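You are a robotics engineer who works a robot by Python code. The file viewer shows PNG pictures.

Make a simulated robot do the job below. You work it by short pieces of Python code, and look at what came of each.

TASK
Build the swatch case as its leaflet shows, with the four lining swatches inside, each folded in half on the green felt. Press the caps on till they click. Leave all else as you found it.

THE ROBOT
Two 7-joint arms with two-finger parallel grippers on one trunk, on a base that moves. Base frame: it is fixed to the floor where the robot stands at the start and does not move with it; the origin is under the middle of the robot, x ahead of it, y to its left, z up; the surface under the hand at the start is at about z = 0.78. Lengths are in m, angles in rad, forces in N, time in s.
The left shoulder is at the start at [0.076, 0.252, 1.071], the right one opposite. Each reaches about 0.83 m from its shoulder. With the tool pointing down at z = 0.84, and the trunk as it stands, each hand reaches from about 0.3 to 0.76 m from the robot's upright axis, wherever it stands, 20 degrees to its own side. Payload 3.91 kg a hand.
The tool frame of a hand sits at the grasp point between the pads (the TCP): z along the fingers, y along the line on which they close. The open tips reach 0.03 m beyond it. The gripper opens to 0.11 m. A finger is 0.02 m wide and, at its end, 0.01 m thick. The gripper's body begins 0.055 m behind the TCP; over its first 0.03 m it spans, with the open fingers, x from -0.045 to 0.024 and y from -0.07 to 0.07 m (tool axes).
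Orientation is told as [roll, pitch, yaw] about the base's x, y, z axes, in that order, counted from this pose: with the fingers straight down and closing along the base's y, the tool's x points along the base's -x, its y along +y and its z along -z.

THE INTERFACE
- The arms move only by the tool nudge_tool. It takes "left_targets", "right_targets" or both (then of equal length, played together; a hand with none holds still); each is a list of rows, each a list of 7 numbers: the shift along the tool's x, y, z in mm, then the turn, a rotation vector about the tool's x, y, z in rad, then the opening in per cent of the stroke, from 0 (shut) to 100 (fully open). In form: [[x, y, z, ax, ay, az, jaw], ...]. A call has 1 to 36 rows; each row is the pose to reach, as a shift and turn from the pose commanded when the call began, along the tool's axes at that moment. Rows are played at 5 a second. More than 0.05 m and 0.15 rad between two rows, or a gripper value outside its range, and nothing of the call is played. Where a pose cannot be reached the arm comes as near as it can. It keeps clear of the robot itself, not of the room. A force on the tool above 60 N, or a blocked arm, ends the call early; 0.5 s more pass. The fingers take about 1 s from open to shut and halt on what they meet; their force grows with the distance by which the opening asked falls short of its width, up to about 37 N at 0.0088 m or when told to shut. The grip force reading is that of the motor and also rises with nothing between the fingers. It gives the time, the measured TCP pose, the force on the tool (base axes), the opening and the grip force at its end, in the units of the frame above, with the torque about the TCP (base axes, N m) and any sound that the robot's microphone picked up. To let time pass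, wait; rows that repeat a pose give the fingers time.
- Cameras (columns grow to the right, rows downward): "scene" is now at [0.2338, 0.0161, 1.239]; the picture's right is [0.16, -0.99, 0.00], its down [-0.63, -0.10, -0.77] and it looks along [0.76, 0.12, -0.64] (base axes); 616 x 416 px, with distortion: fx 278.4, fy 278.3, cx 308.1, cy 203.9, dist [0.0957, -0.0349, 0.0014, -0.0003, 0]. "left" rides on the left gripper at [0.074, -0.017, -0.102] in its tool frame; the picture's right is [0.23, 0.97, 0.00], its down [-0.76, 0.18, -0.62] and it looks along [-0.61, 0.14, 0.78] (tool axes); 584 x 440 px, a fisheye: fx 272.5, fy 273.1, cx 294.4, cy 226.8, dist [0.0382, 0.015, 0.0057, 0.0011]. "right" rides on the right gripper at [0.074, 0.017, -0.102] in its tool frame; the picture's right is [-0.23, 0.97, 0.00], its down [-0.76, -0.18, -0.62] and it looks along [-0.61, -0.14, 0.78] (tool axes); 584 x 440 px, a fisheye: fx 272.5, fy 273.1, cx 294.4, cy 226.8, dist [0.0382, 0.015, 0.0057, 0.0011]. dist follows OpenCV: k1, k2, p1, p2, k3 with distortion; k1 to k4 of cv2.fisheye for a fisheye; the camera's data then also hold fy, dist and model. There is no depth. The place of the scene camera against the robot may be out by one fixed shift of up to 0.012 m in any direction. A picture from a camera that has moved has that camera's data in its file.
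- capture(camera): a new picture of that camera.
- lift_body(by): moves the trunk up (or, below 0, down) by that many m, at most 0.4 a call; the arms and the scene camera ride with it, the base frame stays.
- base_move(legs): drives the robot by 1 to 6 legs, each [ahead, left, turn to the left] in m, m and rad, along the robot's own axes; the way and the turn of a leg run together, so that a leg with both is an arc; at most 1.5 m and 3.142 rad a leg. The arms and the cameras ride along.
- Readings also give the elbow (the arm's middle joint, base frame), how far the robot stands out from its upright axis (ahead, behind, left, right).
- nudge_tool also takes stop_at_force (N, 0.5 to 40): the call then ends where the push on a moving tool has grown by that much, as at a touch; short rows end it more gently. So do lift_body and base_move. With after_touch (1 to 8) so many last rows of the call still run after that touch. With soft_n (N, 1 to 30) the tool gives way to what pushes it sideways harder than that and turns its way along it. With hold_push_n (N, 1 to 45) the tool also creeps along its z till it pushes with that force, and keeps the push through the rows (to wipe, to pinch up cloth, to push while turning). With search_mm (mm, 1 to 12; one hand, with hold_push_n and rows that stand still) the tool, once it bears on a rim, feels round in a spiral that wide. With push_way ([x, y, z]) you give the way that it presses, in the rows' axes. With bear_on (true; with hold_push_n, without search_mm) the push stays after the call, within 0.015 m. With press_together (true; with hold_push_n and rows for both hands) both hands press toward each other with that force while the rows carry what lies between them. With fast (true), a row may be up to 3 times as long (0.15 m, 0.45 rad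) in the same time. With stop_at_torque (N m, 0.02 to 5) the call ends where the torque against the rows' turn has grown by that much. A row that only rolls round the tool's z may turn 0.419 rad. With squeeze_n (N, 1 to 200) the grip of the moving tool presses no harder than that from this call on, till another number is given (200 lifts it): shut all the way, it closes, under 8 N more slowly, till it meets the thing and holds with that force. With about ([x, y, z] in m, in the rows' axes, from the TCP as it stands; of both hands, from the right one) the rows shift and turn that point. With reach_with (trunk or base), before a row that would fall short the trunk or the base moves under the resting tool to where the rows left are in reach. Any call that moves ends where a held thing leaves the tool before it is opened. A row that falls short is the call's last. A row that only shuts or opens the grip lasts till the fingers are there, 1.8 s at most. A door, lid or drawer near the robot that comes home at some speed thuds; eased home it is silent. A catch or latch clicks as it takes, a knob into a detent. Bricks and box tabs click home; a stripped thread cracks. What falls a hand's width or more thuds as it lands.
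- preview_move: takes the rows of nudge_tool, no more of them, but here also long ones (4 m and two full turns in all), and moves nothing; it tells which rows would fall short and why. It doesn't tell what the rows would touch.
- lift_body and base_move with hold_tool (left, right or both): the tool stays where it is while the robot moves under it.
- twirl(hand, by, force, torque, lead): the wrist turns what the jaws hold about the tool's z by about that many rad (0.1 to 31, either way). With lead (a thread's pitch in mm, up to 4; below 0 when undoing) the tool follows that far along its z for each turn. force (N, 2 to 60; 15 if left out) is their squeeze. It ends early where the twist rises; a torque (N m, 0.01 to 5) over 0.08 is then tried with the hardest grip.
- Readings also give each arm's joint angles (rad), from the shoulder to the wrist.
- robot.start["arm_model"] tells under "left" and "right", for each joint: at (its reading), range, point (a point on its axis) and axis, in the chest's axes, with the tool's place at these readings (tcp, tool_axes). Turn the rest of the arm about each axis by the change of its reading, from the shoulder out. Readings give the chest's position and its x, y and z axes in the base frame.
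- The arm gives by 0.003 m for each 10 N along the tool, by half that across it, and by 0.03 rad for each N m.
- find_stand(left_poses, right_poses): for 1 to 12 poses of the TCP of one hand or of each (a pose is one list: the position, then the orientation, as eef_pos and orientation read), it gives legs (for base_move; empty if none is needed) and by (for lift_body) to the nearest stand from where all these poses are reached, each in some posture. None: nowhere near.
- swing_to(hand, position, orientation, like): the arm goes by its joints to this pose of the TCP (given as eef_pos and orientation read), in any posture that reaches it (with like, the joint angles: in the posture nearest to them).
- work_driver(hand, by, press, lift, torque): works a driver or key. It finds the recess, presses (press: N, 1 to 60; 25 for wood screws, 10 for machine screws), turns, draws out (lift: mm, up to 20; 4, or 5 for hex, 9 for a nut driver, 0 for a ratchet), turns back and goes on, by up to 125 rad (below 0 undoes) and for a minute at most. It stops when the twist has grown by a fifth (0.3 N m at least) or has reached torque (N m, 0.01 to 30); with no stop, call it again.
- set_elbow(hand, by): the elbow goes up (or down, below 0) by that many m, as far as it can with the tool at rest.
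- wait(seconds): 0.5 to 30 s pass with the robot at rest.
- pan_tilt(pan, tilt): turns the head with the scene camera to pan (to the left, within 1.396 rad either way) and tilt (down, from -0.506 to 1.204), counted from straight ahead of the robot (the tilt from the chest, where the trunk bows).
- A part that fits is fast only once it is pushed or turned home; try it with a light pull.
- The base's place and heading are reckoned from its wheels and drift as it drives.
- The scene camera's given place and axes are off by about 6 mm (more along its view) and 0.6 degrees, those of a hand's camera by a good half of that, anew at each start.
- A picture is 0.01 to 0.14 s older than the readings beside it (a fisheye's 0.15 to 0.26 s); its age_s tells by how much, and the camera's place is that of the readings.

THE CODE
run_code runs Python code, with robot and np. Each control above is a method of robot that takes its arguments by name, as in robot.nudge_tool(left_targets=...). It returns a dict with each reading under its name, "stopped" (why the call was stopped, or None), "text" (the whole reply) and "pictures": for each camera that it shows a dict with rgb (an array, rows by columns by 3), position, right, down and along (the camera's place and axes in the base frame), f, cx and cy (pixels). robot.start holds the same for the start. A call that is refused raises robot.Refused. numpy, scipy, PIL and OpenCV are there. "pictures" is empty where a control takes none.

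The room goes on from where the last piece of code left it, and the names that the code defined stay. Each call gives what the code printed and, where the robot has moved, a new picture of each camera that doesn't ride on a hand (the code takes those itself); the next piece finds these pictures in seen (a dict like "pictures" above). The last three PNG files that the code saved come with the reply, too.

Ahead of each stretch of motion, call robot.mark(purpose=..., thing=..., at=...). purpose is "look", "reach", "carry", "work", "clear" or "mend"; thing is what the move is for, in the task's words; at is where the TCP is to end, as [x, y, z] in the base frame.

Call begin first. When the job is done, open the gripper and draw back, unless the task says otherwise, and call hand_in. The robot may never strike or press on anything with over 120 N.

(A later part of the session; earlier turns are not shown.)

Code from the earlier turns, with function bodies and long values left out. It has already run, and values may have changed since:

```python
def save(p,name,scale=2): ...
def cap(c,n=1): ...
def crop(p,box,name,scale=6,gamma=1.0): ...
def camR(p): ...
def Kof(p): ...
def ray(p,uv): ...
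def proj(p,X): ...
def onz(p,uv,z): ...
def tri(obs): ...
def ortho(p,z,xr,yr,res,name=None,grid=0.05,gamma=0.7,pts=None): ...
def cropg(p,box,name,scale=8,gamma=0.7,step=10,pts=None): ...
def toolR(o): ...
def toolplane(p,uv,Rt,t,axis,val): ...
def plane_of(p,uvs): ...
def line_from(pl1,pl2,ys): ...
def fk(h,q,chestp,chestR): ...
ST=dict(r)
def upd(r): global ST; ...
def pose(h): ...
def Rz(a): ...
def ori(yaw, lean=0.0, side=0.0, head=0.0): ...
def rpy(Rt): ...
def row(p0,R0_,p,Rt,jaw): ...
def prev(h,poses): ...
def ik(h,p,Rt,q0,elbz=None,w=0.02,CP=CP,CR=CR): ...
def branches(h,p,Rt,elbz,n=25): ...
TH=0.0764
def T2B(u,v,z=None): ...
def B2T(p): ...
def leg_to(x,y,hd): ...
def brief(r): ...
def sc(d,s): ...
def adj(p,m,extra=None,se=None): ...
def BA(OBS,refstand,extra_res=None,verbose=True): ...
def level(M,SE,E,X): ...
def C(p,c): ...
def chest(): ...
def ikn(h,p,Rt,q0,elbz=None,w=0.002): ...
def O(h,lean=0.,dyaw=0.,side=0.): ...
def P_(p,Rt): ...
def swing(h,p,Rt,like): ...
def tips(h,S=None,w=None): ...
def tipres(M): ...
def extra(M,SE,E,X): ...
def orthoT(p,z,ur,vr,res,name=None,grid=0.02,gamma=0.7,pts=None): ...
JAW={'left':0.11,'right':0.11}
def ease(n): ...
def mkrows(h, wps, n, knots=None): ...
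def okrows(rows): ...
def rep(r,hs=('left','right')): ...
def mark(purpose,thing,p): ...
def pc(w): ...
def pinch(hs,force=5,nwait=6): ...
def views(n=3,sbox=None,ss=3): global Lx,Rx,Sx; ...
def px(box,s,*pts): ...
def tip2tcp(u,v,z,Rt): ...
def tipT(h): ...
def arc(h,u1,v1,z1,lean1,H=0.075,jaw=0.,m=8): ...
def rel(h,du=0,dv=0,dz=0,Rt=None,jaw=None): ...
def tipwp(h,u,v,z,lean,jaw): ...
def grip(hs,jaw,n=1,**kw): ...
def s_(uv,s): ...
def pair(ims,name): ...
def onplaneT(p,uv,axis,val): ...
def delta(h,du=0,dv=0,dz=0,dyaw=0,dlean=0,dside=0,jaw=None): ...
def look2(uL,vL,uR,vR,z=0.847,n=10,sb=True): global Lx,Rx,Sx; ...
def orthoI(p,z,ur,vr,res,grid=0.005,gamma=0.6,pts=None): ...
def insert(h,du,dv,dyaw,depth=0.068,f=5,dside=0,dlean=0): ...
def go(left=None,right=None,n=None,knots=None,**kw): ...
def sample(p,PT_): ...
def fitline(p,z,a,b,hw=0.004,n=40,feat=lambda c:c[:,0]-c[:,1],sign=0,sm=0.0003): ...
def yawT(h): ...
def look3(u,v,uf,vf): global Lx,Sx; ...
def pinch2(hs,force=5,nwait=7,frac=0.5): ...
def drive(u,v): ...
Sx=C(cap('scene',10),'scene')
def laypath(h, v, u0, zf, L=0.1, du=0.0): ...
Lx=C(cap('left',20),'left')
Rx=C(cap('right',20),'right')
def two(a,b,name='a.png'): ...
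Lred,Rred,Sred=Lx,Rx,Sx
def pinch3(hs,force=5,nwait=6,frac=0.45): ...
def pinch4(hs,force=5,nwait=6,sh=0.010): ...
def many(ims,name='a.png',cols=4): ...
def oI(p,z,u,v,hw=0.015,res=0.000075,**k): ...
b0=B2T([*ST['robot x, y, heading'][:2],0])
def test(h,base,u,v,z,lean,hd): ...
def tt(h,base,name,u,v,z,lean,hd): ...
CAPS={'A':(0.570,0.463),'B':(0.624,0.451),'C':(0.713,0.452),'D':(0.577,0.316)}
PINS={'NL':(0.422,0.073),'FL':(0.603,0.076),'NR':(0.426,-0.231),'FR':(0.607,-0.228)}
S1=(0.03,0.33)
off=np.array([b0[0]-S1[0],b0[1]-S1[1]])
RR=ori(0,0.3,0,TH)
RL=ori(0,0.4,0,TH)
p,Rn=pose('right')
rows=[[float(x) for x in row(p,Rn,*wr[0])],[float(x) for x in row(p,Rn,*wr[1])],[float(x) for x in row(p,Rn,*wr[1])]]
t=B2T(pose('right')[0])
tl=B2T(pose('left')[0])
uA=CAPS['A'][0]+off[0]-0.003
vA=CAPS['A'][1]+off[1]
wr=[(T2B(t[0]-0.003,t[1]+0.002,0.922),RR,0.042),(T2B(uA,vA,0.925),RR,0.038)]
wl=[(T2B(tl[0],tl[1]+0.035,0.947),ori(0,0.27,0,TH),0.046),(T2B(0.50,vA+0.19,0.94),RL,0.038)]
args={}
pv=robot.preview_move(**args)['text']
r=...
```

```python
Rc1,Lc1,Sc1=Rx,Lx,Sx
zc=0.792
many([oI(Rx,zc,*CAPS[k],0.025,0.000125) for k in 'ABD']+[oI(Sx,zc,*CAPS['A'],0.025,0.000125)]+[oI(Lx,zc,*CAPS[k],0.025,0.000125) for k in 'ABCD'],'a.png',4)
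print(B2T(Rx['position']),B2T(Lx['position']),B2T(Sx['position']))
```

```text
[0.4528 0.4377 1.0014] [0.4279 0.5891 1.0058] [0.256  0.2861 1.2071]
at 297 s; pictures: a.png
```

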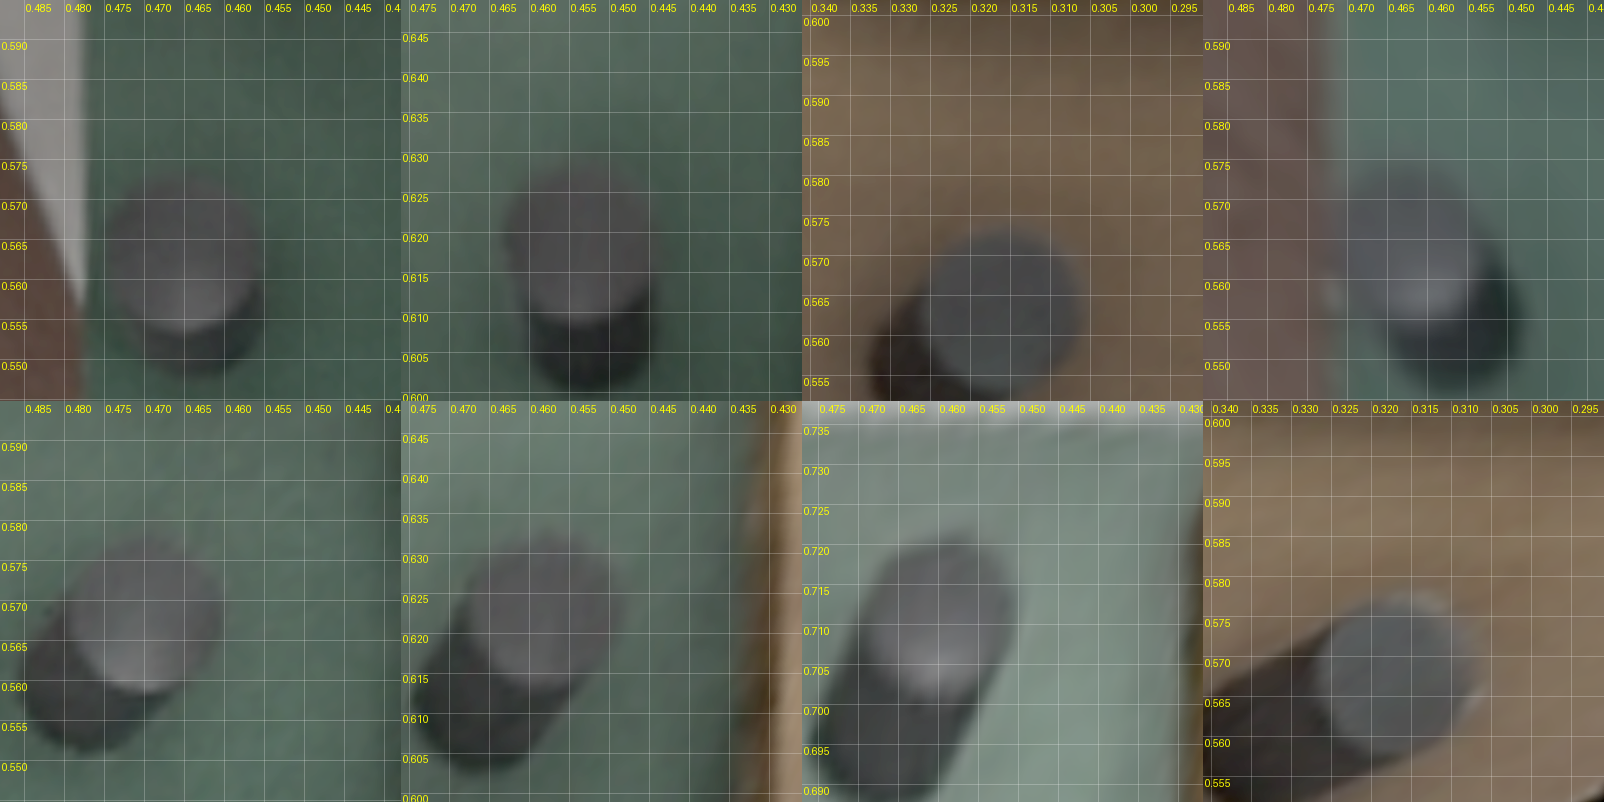

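```python
def capwp(u,v,ztip,lean,hd,jaw,up=0.):
    Rt=ori(0,lean,0,TH+hd); d=0.0035*np.tan(lean)
    tip=T2B(u+d*np.cos(hd),v+d*np.sin(hd),ztip+up)
    return (tip-Rt[:,2]*0.03,Rt,jaw)
A=(0.5646,0.465)
wr=[capwp(*A,0.7815,0.3,0.3,0.033,0.045),capwp(*A,0.7815,0.3,0.33,0.031,0.012)]
mark('reach','cap',capwp(*A,0.7815,0.3,0.33,0.031)[0])
r=go(right=wr,n=8)
if r is not None:
    views(5)
    many([oI(Rx,z,*A,0.02,0.0001) for z in (0.789,)]+[oI(Rc1,z,*A,0.02,0.0001) for z in (0.789,)],'c.png',2)
    print(B2T(Rx['position']),tipT('right'))
```

```text
right T [0.557  0.4618 0.8218] o [0.0, -0.304, 0.407] F [0.9 0.3 0.6] M [-0.04  0.13  0.01] w 0.0319 g 0.1 q [ 1.98 -0.28 -1.62  1.06 -1.95  1.34 -2.08]
right joints allow a turn about the tool's z of: [3.316, -0.698]
stops so far: 1
clock 298.7 stopped None
[0.4506 0.4459 0.8981] [0.5655 0.4648 0.7932]
at 299 s; pictures: scene, a.png, b.png, c.png
```

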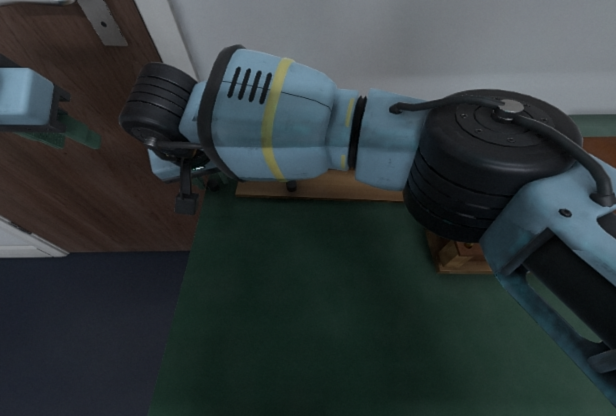

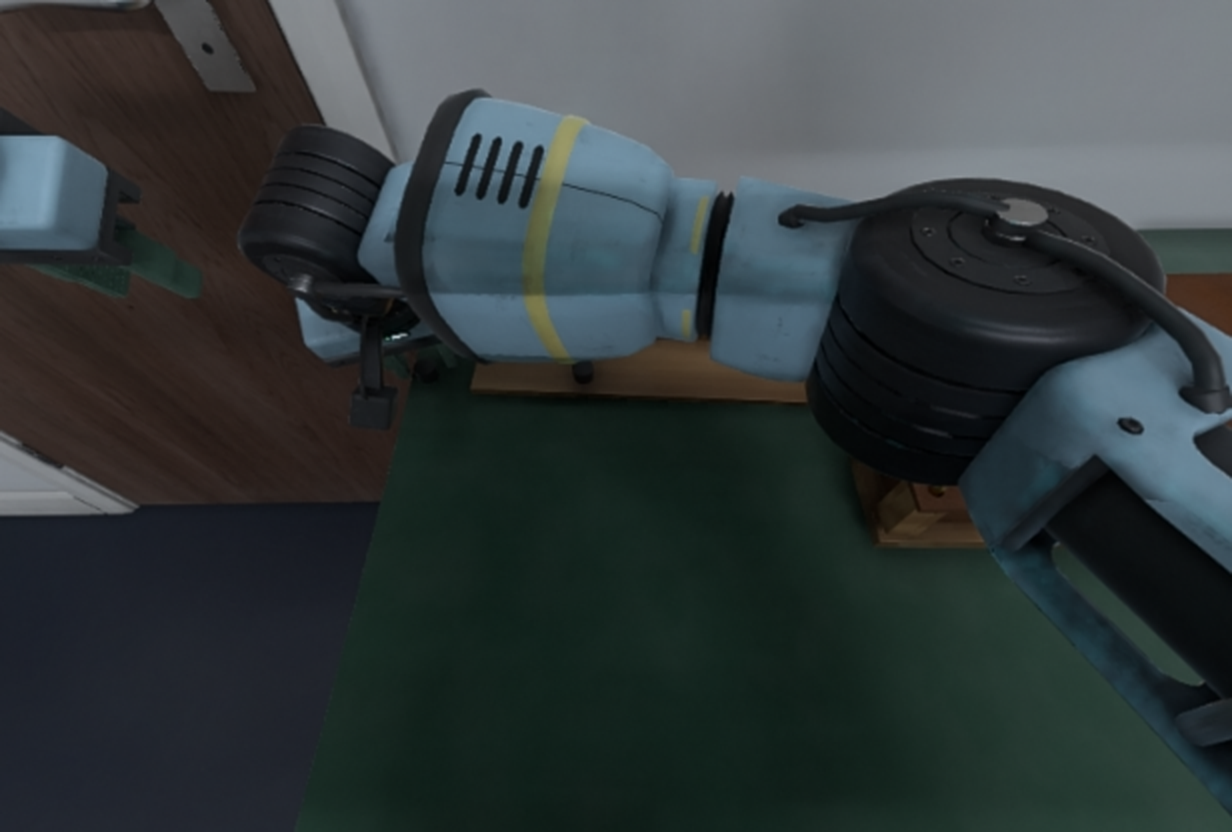

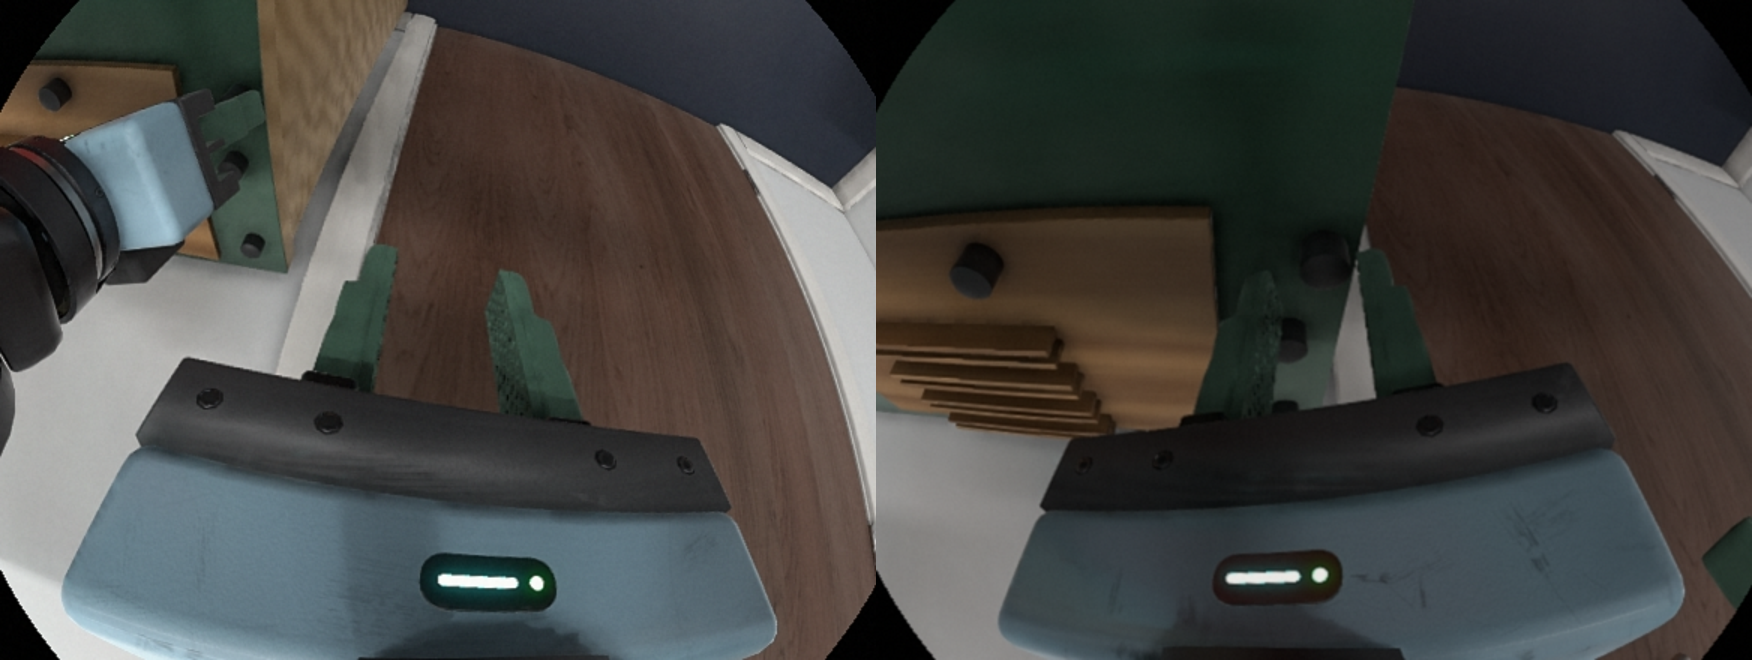

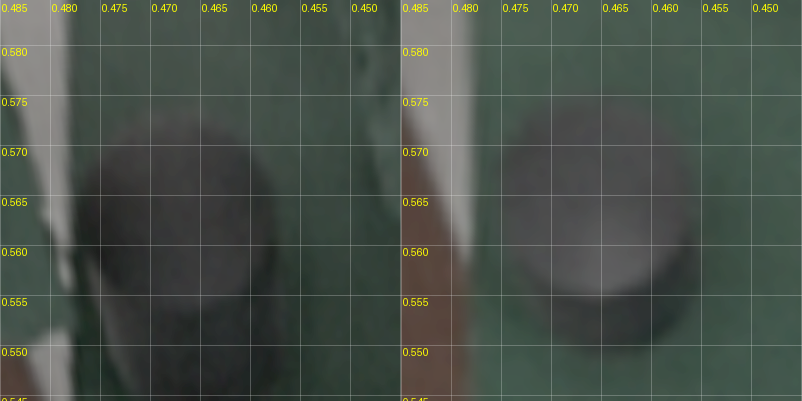

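```python
A=(0.5665,0.4675)
p0,R0_=pose('right'); rows=[]
for zt in (0.790,0.786,0.7835,0.782,0.7805,0.779,0.7775,0.776,0.7745,0.773,0.7755):
    rows.append([float(x) for x in row(p0,R0_,*capwp(*A,zt,0.3,0.33,0.031))])
r=upd(robot.nudge_tool(right_targets=rows,stop_at_force=2,after_touch=1)); rep(r,['right']); print(tipT('right'))
views(5)
many([oI(Rx,z,*A,0.025,0.0001) for z in (0.785,0.789)],'c.png',2); print(B2T(Rx['position']))
```

```text
right T [0.5591 0.4657 0.8118] o [0.003, -0.295, 0.403] F [0.3 0.2 0.1] M [-0.01  0.04  0.02] w 0.0319 g 0.0 q [ 1.9  -0.3  -1.54  1.   -2.04  1.37 -2.13]
right joints allow a turn about the tool's z of: [1.745, -0.175]
a touch in row 7; it went on from row 11
stops so far: 1
clock 301.3 stopped None
[0.5673 0.4686 0.7831]
[0.4535 0.4497 0.8894]
at 301 s; pictures: scene, a.png, b.png, c.png
```

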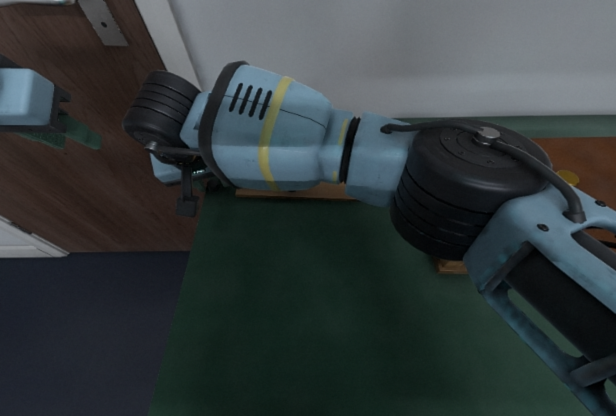

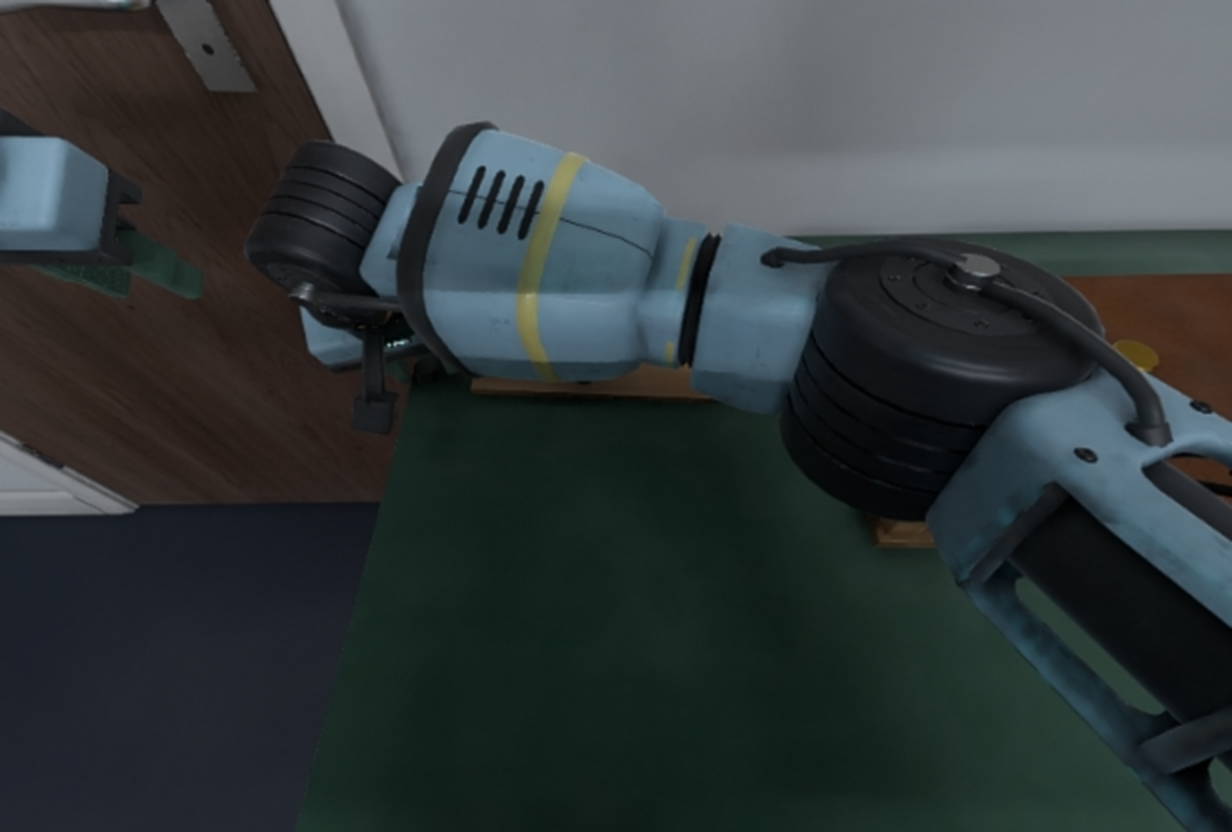

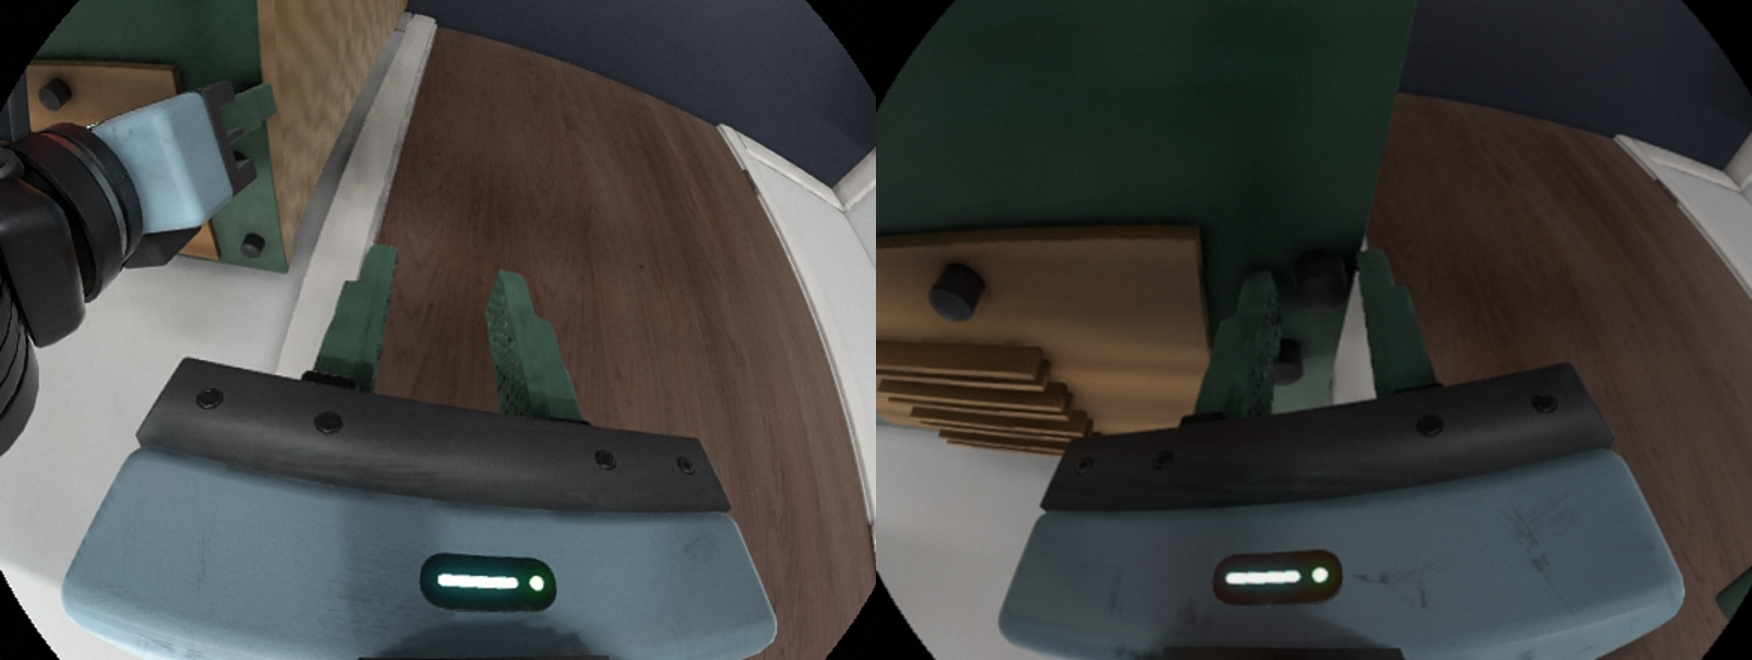

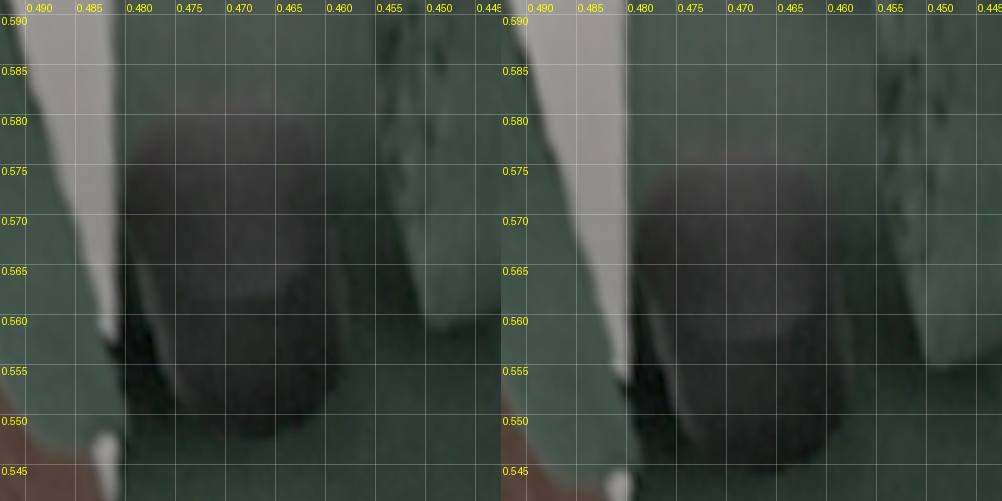

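```python
r=grip(['right'],0.0,n=2)
views(5)
RA=Rx; print(tipT('right'))
two(cropg(Rx,(255,145,340,225),None,8,gamma=0.5),oI(Rx,0.789,*A,0.03,0.0001,gamma=0.45),'c.png')
```

```text
right T [0.5591 0.4657 0.8119] o [0.003, -0.295, 0.403] F [0.6 0.2 0.2] M [-0.02  0.06  0.02] w 0.0187 g 36.9 q [ 1.9  -0.3  -1.54  1.   -2.04  1.37 -2.13]
left_mean force: [-0.02, -0.08, -0.03]
right_mean force: [0.41, 0.21, 0.18]
right joints allow a turn about the tool's z of: [1.745, -0.175]
stops so far: 1
clock 302.1 stopped None
[0.5673 0.4686 0.7832]
at 302 s; pictures: scene, a.png, b.png, c.png
```

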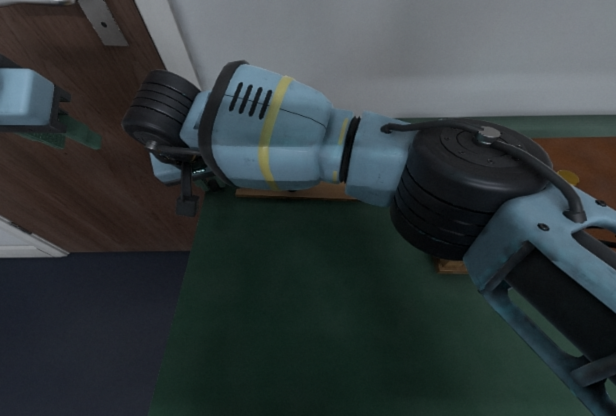

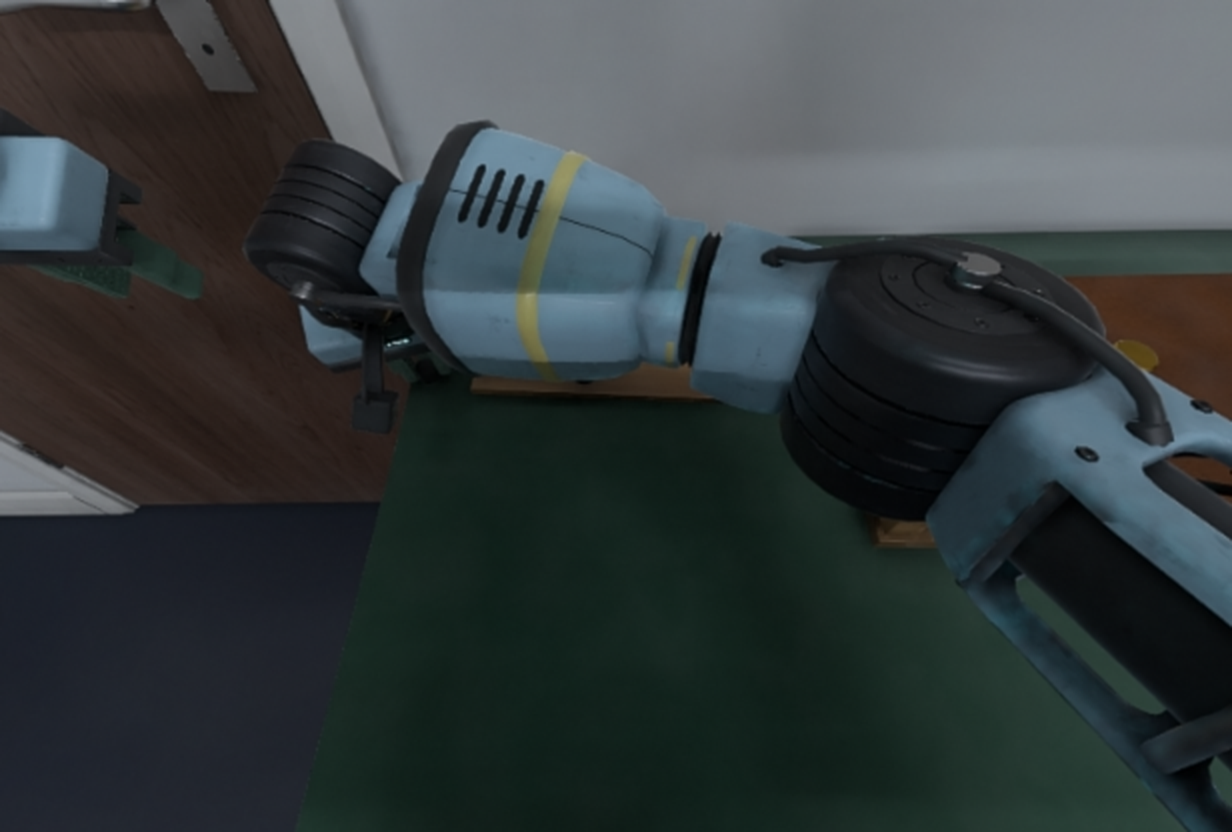

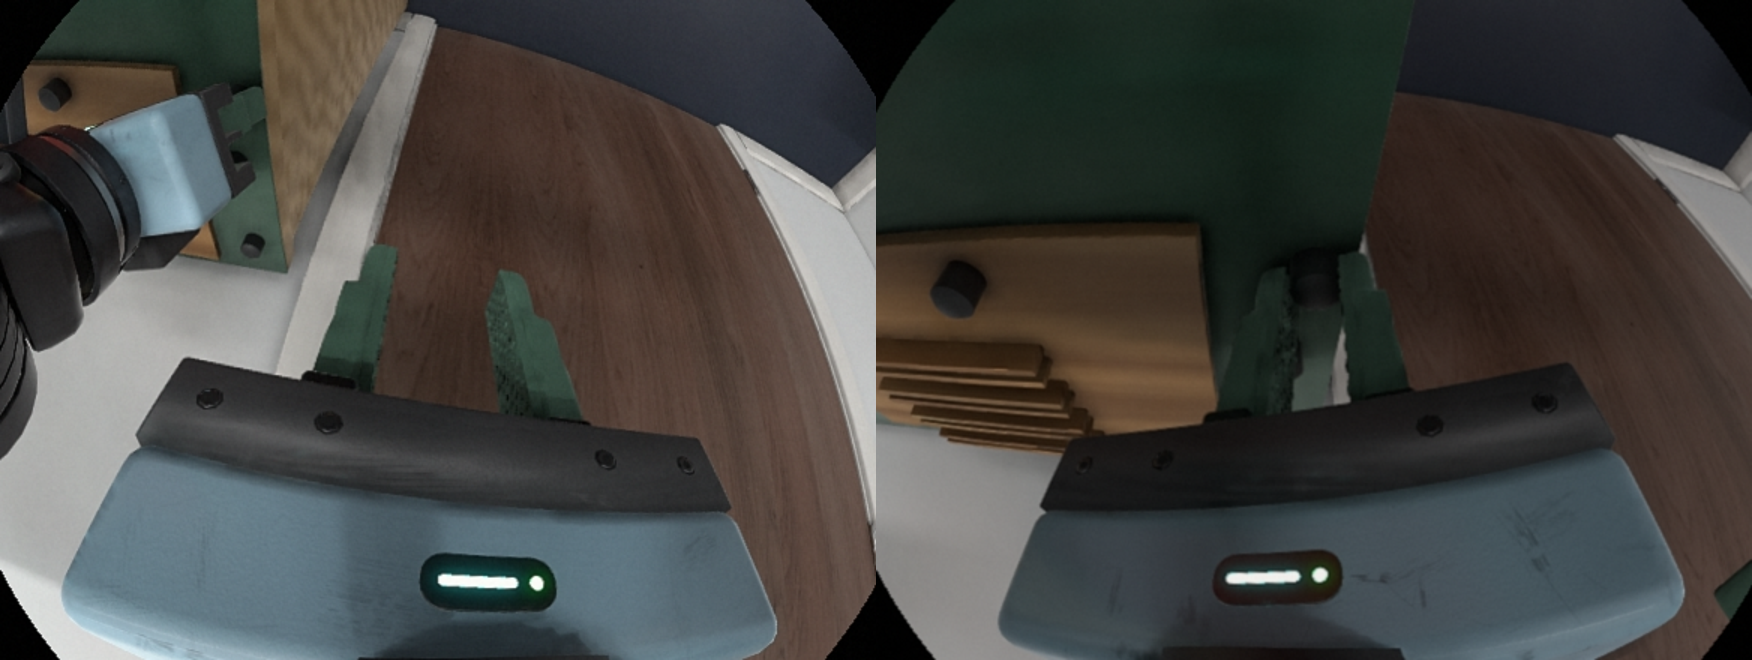

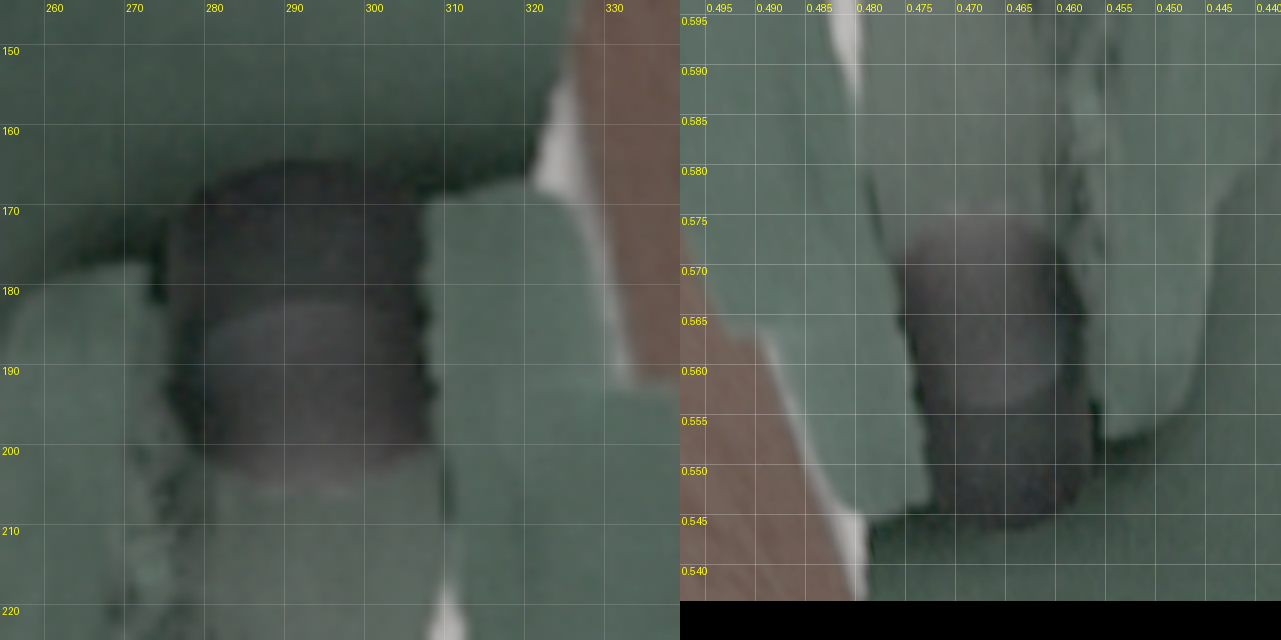

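```python
print('door plate',onplaneT(Sx,[s_((205,47),2),s_((250,90),2),s_((145,2),2)],0,0.76).round(3), 'casing', onplaneT(Sx,[s_((340,10),2),s_((272,10),2)],0,0.745).round(3))
pR,RRn=pose('right'); t=B2T(pR)
RRc=Rz(-0.33)@RRn
Cc=(0.7155,0.4575)
wr=[(T2B(t[0]-0.003,t[1]-0.003,0.85),Rz(-0.04)@RRn,0.),(T2B(0.545,0.36,0.905),Rz(-0.2)@RRn,0.),(T2B(0.54,0.22,0.925),RRc,0.),(T2B(0.55,0.09,0.925),RRc,0.)]
pl=pose('left')
wl=[(pl[0],pl[1],0.038),(T2B(0.55,0.57,0.93),RL,0.037),(T2B(0.63,0.475,0.885),RL,0.034),capwp(*Cc,0.783,0.4,0.,0.032,0.025)]
mark('reach','cap',capwp(*Cc,0.783,0.4,0.,0.032)[0])
r=go(left=wl,right=wr,n=17,knots=[0,0.17,0.42,0.70,1])
if r is not None:
    views(5)
    many([oI(Lx,0.789,*Cc,0.025,0.0001,gamma=0.5),cropg(Rx,(255,145,340,225),None,6,gamma=0.5)],'c.png',2)
    print(B2T(Lx['position']),tipT('left'))
```

```text
door plate [[0.76  0.622 0.961]
 [0.76  0.605 0.928]
 [0.76  0.647 0.992]] casing [[0.745 0.495 0.997]
 [0.745 0.546 0.996]]
left T [0.705  0.4566 0.8354] o [0.003, -0.403, 0.077] F [ 0.1  0.1 -0.2] M [ 0.01 -0.01 -0.04] w 0.0313 g 0.0 q [ 1.98  0.48 -1.54  1.31  1.14 -1.24  0.9 ]
right T [0.5512 0.0899 0.9263] o [-0.001, -0.293, 0.075] F [0.9 0.2 0.4] M [-0.02  0.14  0.  ] w 0.0187 g 37.1 q [ 1.99  0.77 -1.32  1.97 -1.87  1.64 -1.99]
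left joints allow a turn about the tool's z of: [3.84, -2.967]
right joints allow a turn about the tool's z of: [5.061, -1.047]
stops so far: 1
clock 305.9 stopped None
[0.5962 0.4381 0.9008] [0.7168 0.4567 0.8078]
at 306 s; pictures: scene, a.png, b.png, c.png
```

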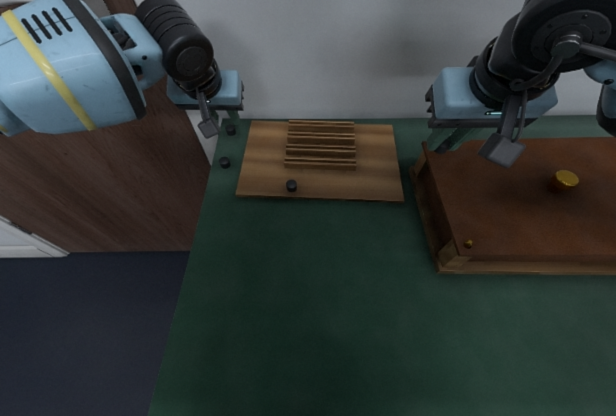

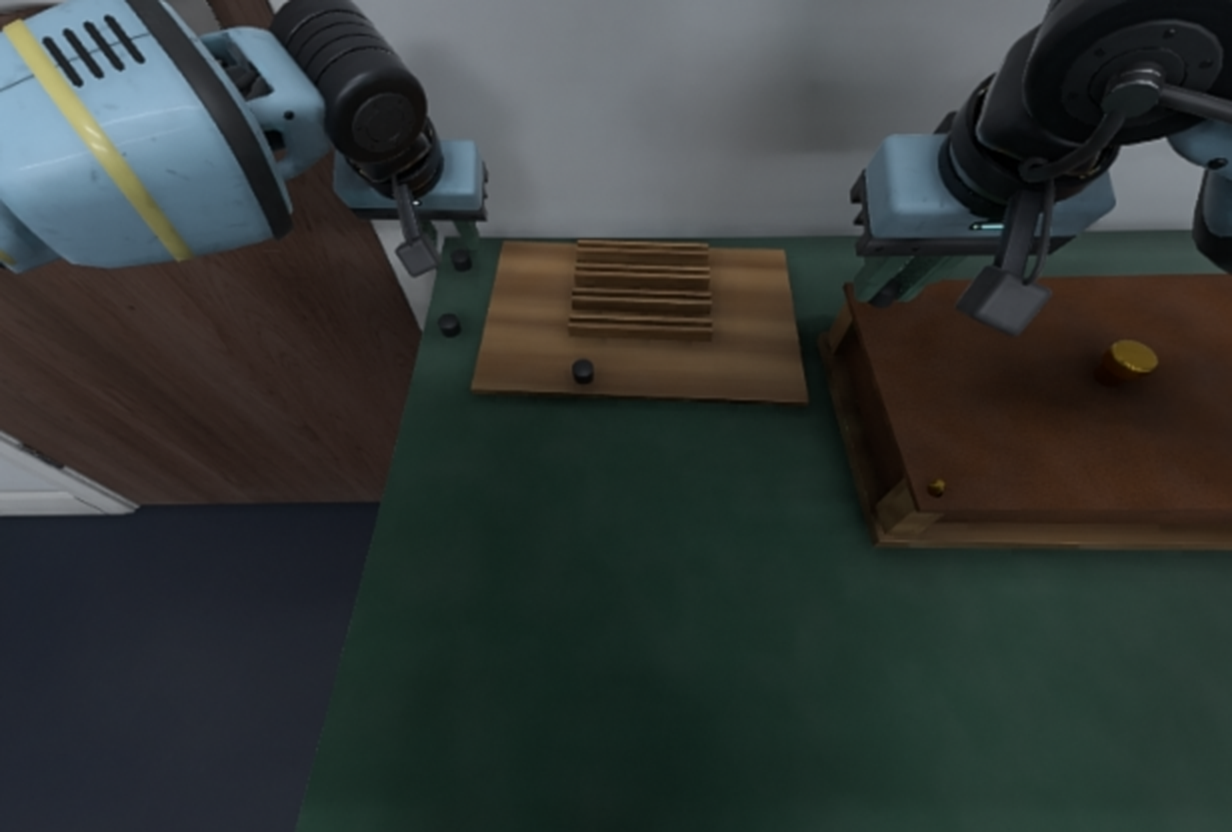

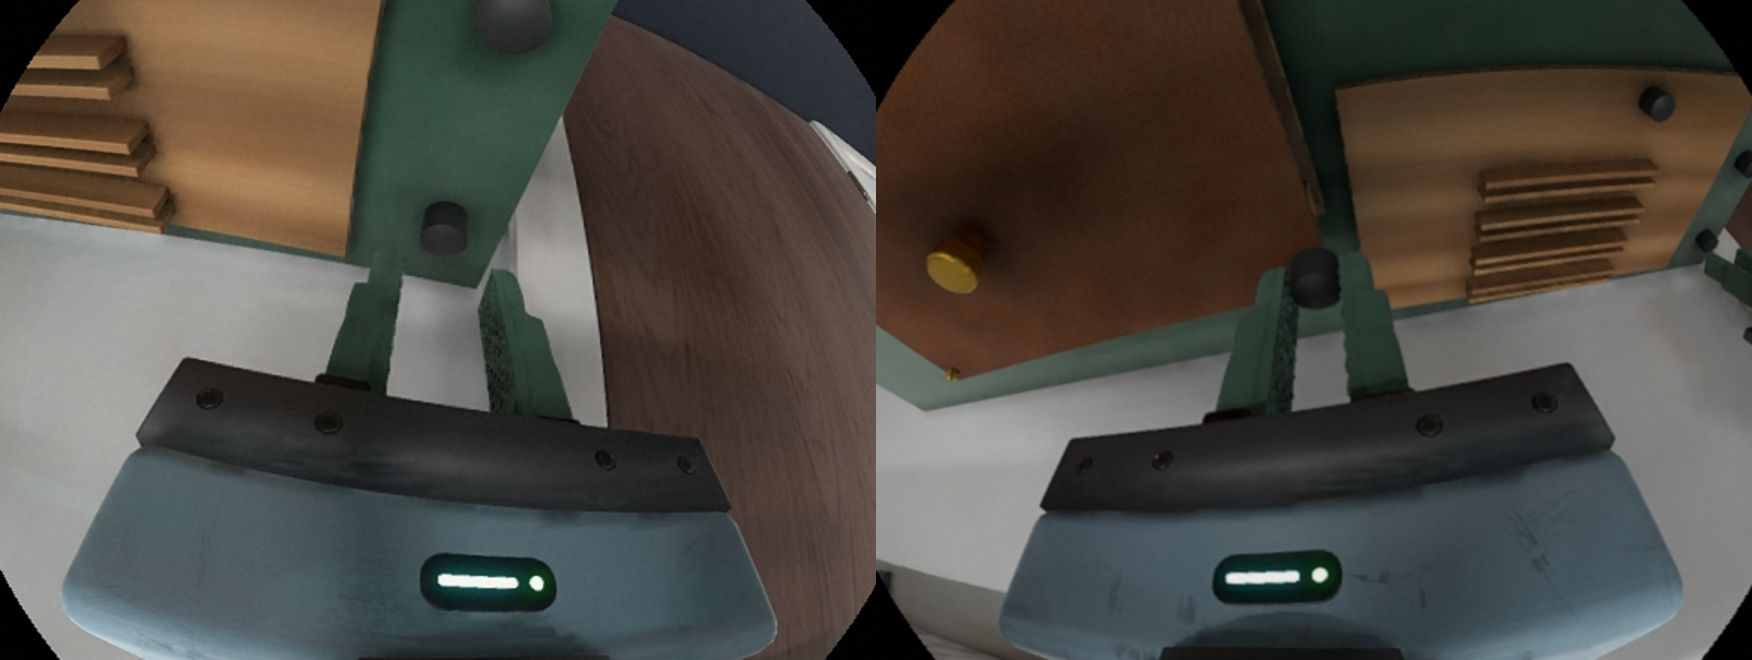

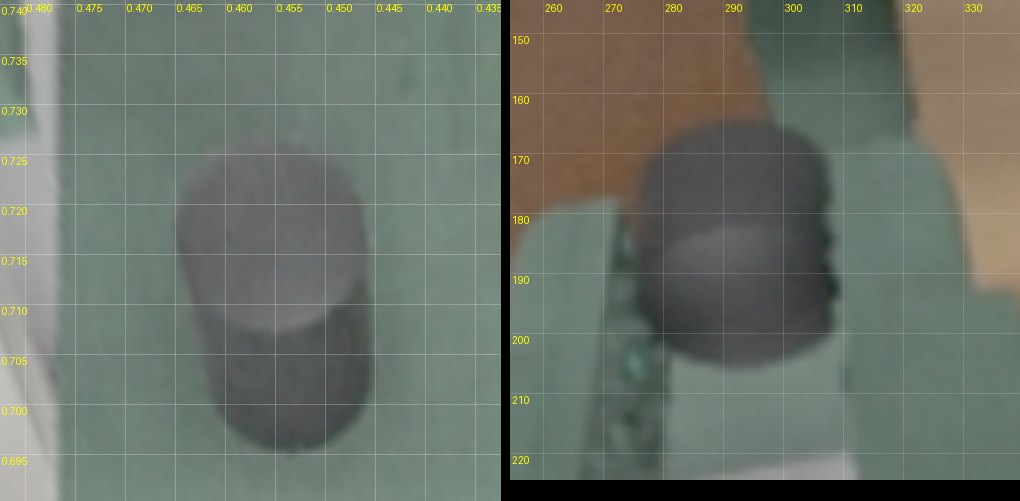

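```python
Cc=(0.718,0.4553)
p0,R0_=pose('left'); rows=[]
for zt in (0.802,0.796,0.791,0.787,0.7845,0.783,0.7815,0.780,0.7785,0.777,0.7755,0.774,0.776):
    rows.append([float(x) for x in row(p0,R0_,*capwp(*Cc,zt,0.4,0.,0.031))])
r=upd(robot.nudge_tool(left_targets=rows,stop_at_force=2,after_touch=1)); JAW['left']=0.031; rep(r,['left']); print(tipT('left'))
views(5)
many([oI(Lx,z,*Cc,0.025,0.0001,gamma=0.5) for z in (0.789,)],'c.png',2); print(B2T(Lx['position']))
```

```text
left T [0.7074 0.4555 0.8091] o [-0.005, -0.394, 0.08] F [ 0.2 -0.  -0.1] M [ 0.02  0.01 -0.02] w 0.0313 g 0.1 q [ 1.93  0.46 -1.54  1.26  1.13 -1.2   0.88]
left joints allow a turn about the tool's z of: [3.84, -2.269]
a touch in row 11; it went on from row 13
stops so far: 1
clock 309.1 stopped None
[0.7189 0.4554 0.7814]
[0.5991 0.4373 0.8757]
at 309 s; pictures: scene, a.png, b.png, c.png
```

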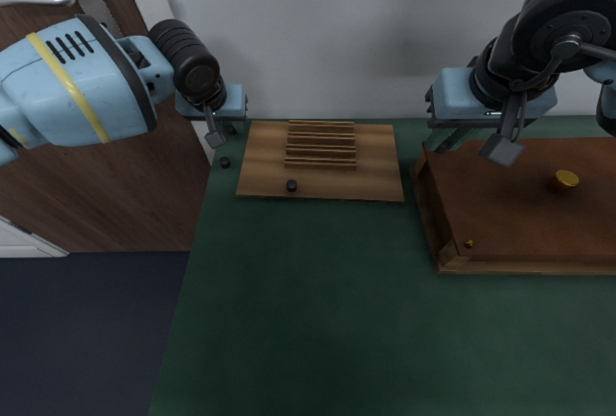

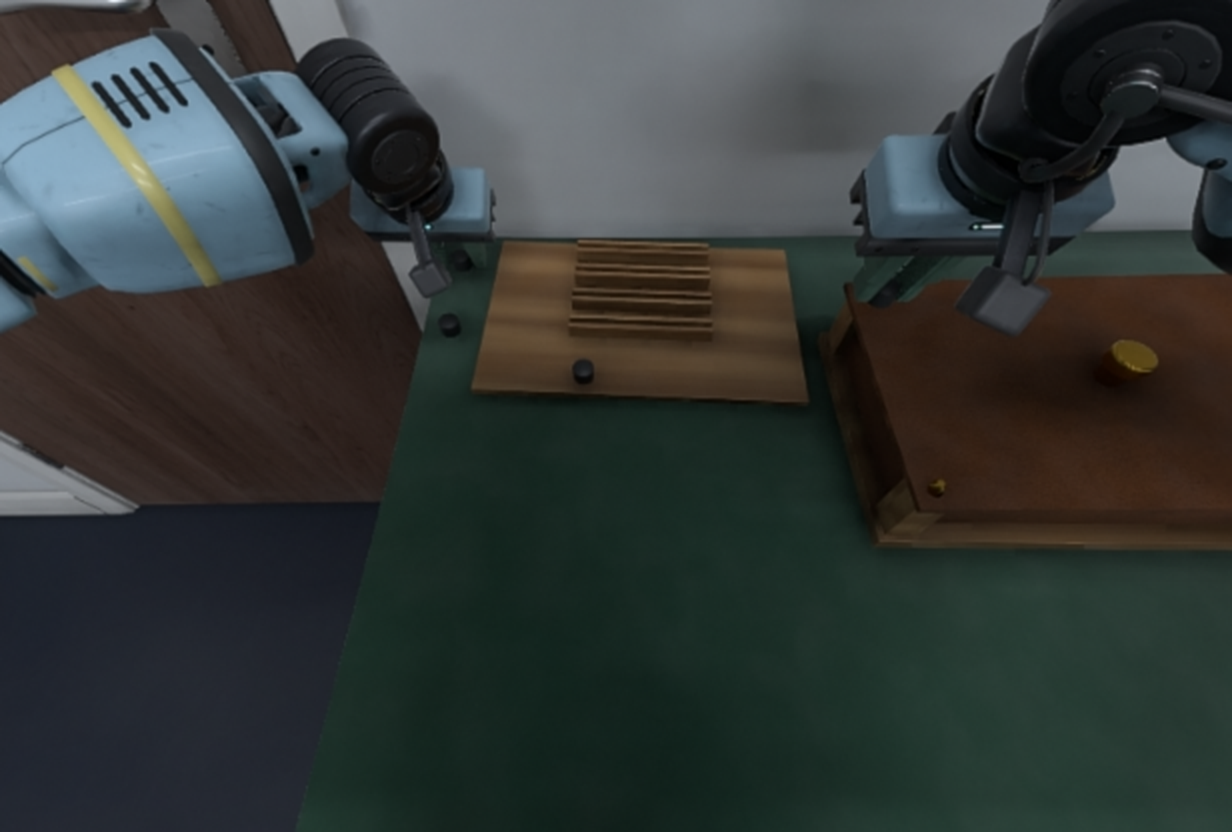

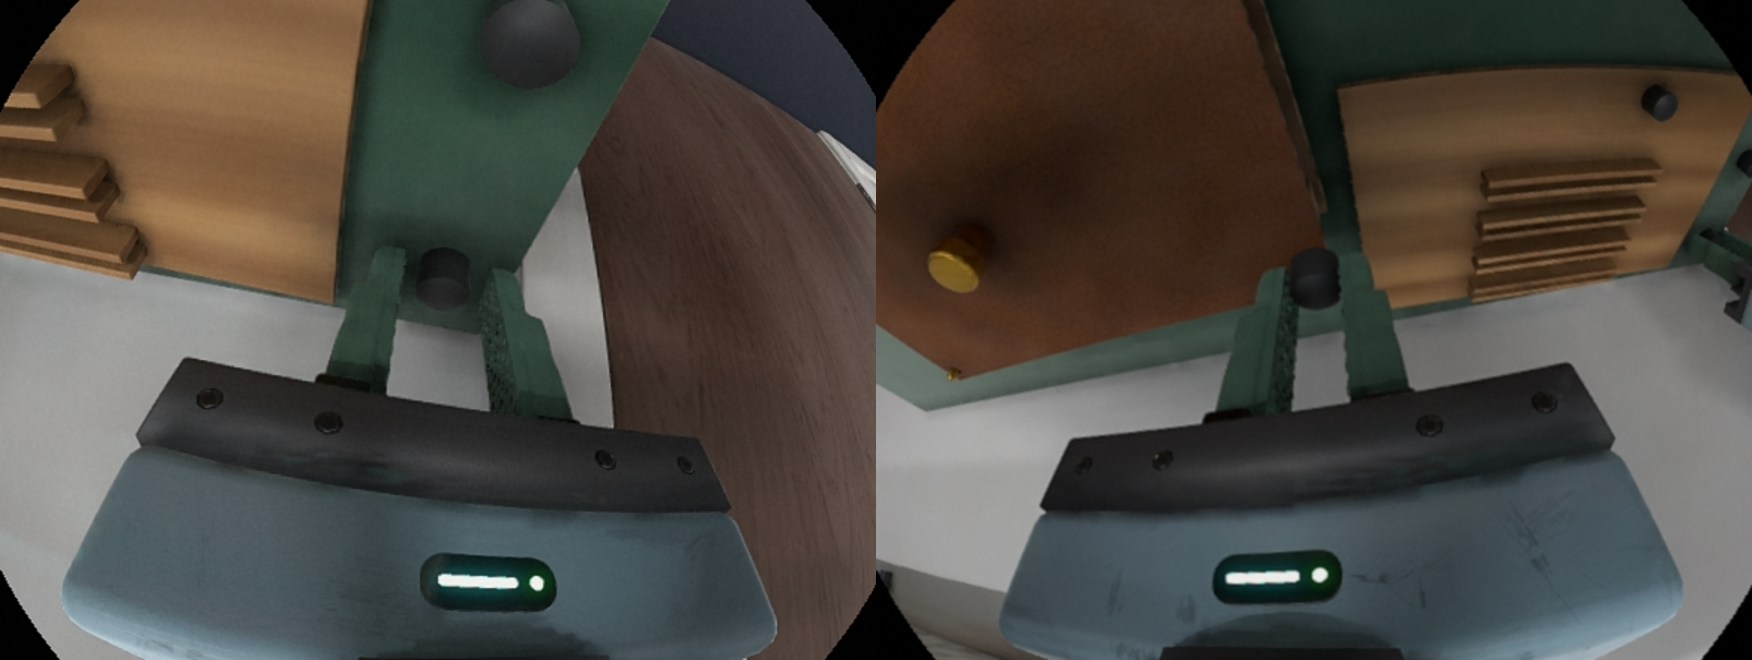

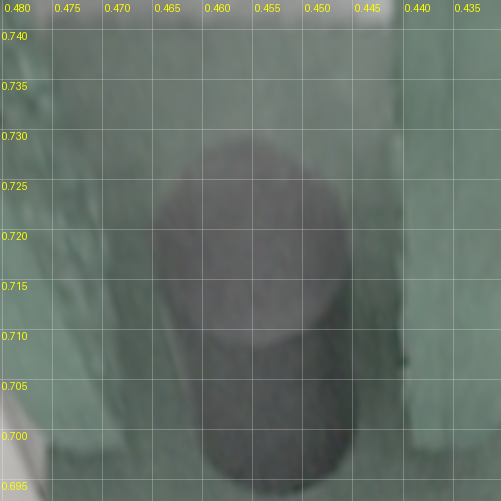

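```python
LC0=Lx
r=grip(['left'],0.0,n=2)
LC=C(cap('left',5),'left'); PLC=pose('left')
print(tipT('left'))
S2_=(0.02,0.17); bn=B2T([*ST['robot x, y, heading'][:2],0]); off=np.array([bn[0]-S2_[0],bn[1]-S2_[1]]); print(off)
if 0.017<ST['left_gripper_width']<0.021:
    pl,RLn=pose('left'); t=B2T(pl); pr,RRn=pose('right')
    # tips 6 mm over the cap's bottom; hover with the bottom 22 mm over the pins
    zl=0.8647+0.022+0.006
    def tipto(Rt,u,v,z): return (T2B(u,v,z)-Rt[:,2]*0.03,Rt,0.)
    wl=[(T2B(t[0]-0.008,t[1],0.84),RLn,0.),(T2B(0.645,0.41,0.905),RLn,0.),(T2B(0.605,0.30,0.922),RLn,0.),tipto(RLn,PINS['FL'][0]+off[0]-0.003,PINS['FL'][1]+off[1],zl)]
    tr=B2T(pr); e=tipto(RRn,PINS['FR'][0]+off[0]-0.003,PINS['FR'][1]+off[1],zl)
    wr=[(pr+(e[0]-pr)*s,RRn,0.) for s in (0.08,0.4,0.75,1.0)]
    mark('carry','caps',T2B(PINS['FL'][0]-0.012,PINS['FL'][1],0.92))
    r=go(left=wl,right=wr,n=14,knots=[0,0.16,0.42,0.72,1])
    if r is not None:
        views(1)
```

```text
left T [0.7074 0.4555 0.8091] o [-0.005, -0.394, 0.08] F [ 0.3  0.1 -0.2] M [ 0.01  0.01 -0.02] w 0.0187 g 36.8 q [ 1.93  0.46 -1.54  1.26  1.13 -1.2   0.88]
left_mean force: [0.2, 0.03, -0.17]
right_mean force: [0.98, 0.11, 0.42]
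left joints allow a turn about the tool's z of: [3.84, -2.269]
stops so far: 1
clock 310.1 stopped None
[0.7189 0.4554 0.7814]
[0.0071 0.1168]
left T [0.5936 0.1938 0.9201] o [-0.005, -0.398, 0.073] F [ 0.1  0.1 -0.2] M [ 0.02  0.01 -0.03] w 0.0187 g 37.1 q [ 2.11 -0.05 -1.5   1.31  1.16 -1.54  1.35]
right T [ 0.6026 -0.1115  0.9213] o [-0.003, -0.292, 0.075] F [0.7 0.1 0.4] M [-0.01  0.1   0.  ] w 0.0187 g 36.6 q [ 1.94  1.09 -1.25  1.68 -1.8   1.49 -2.57]
left joints allow a turn about the tool's z of: [4.363, -2.094]
right joints allow a turn about the tool's z of: [5.585, -0.349]
stops so far: 1
clock 313.4 stopped None
at 313 s; pictures: scene, a.png, b.png
```

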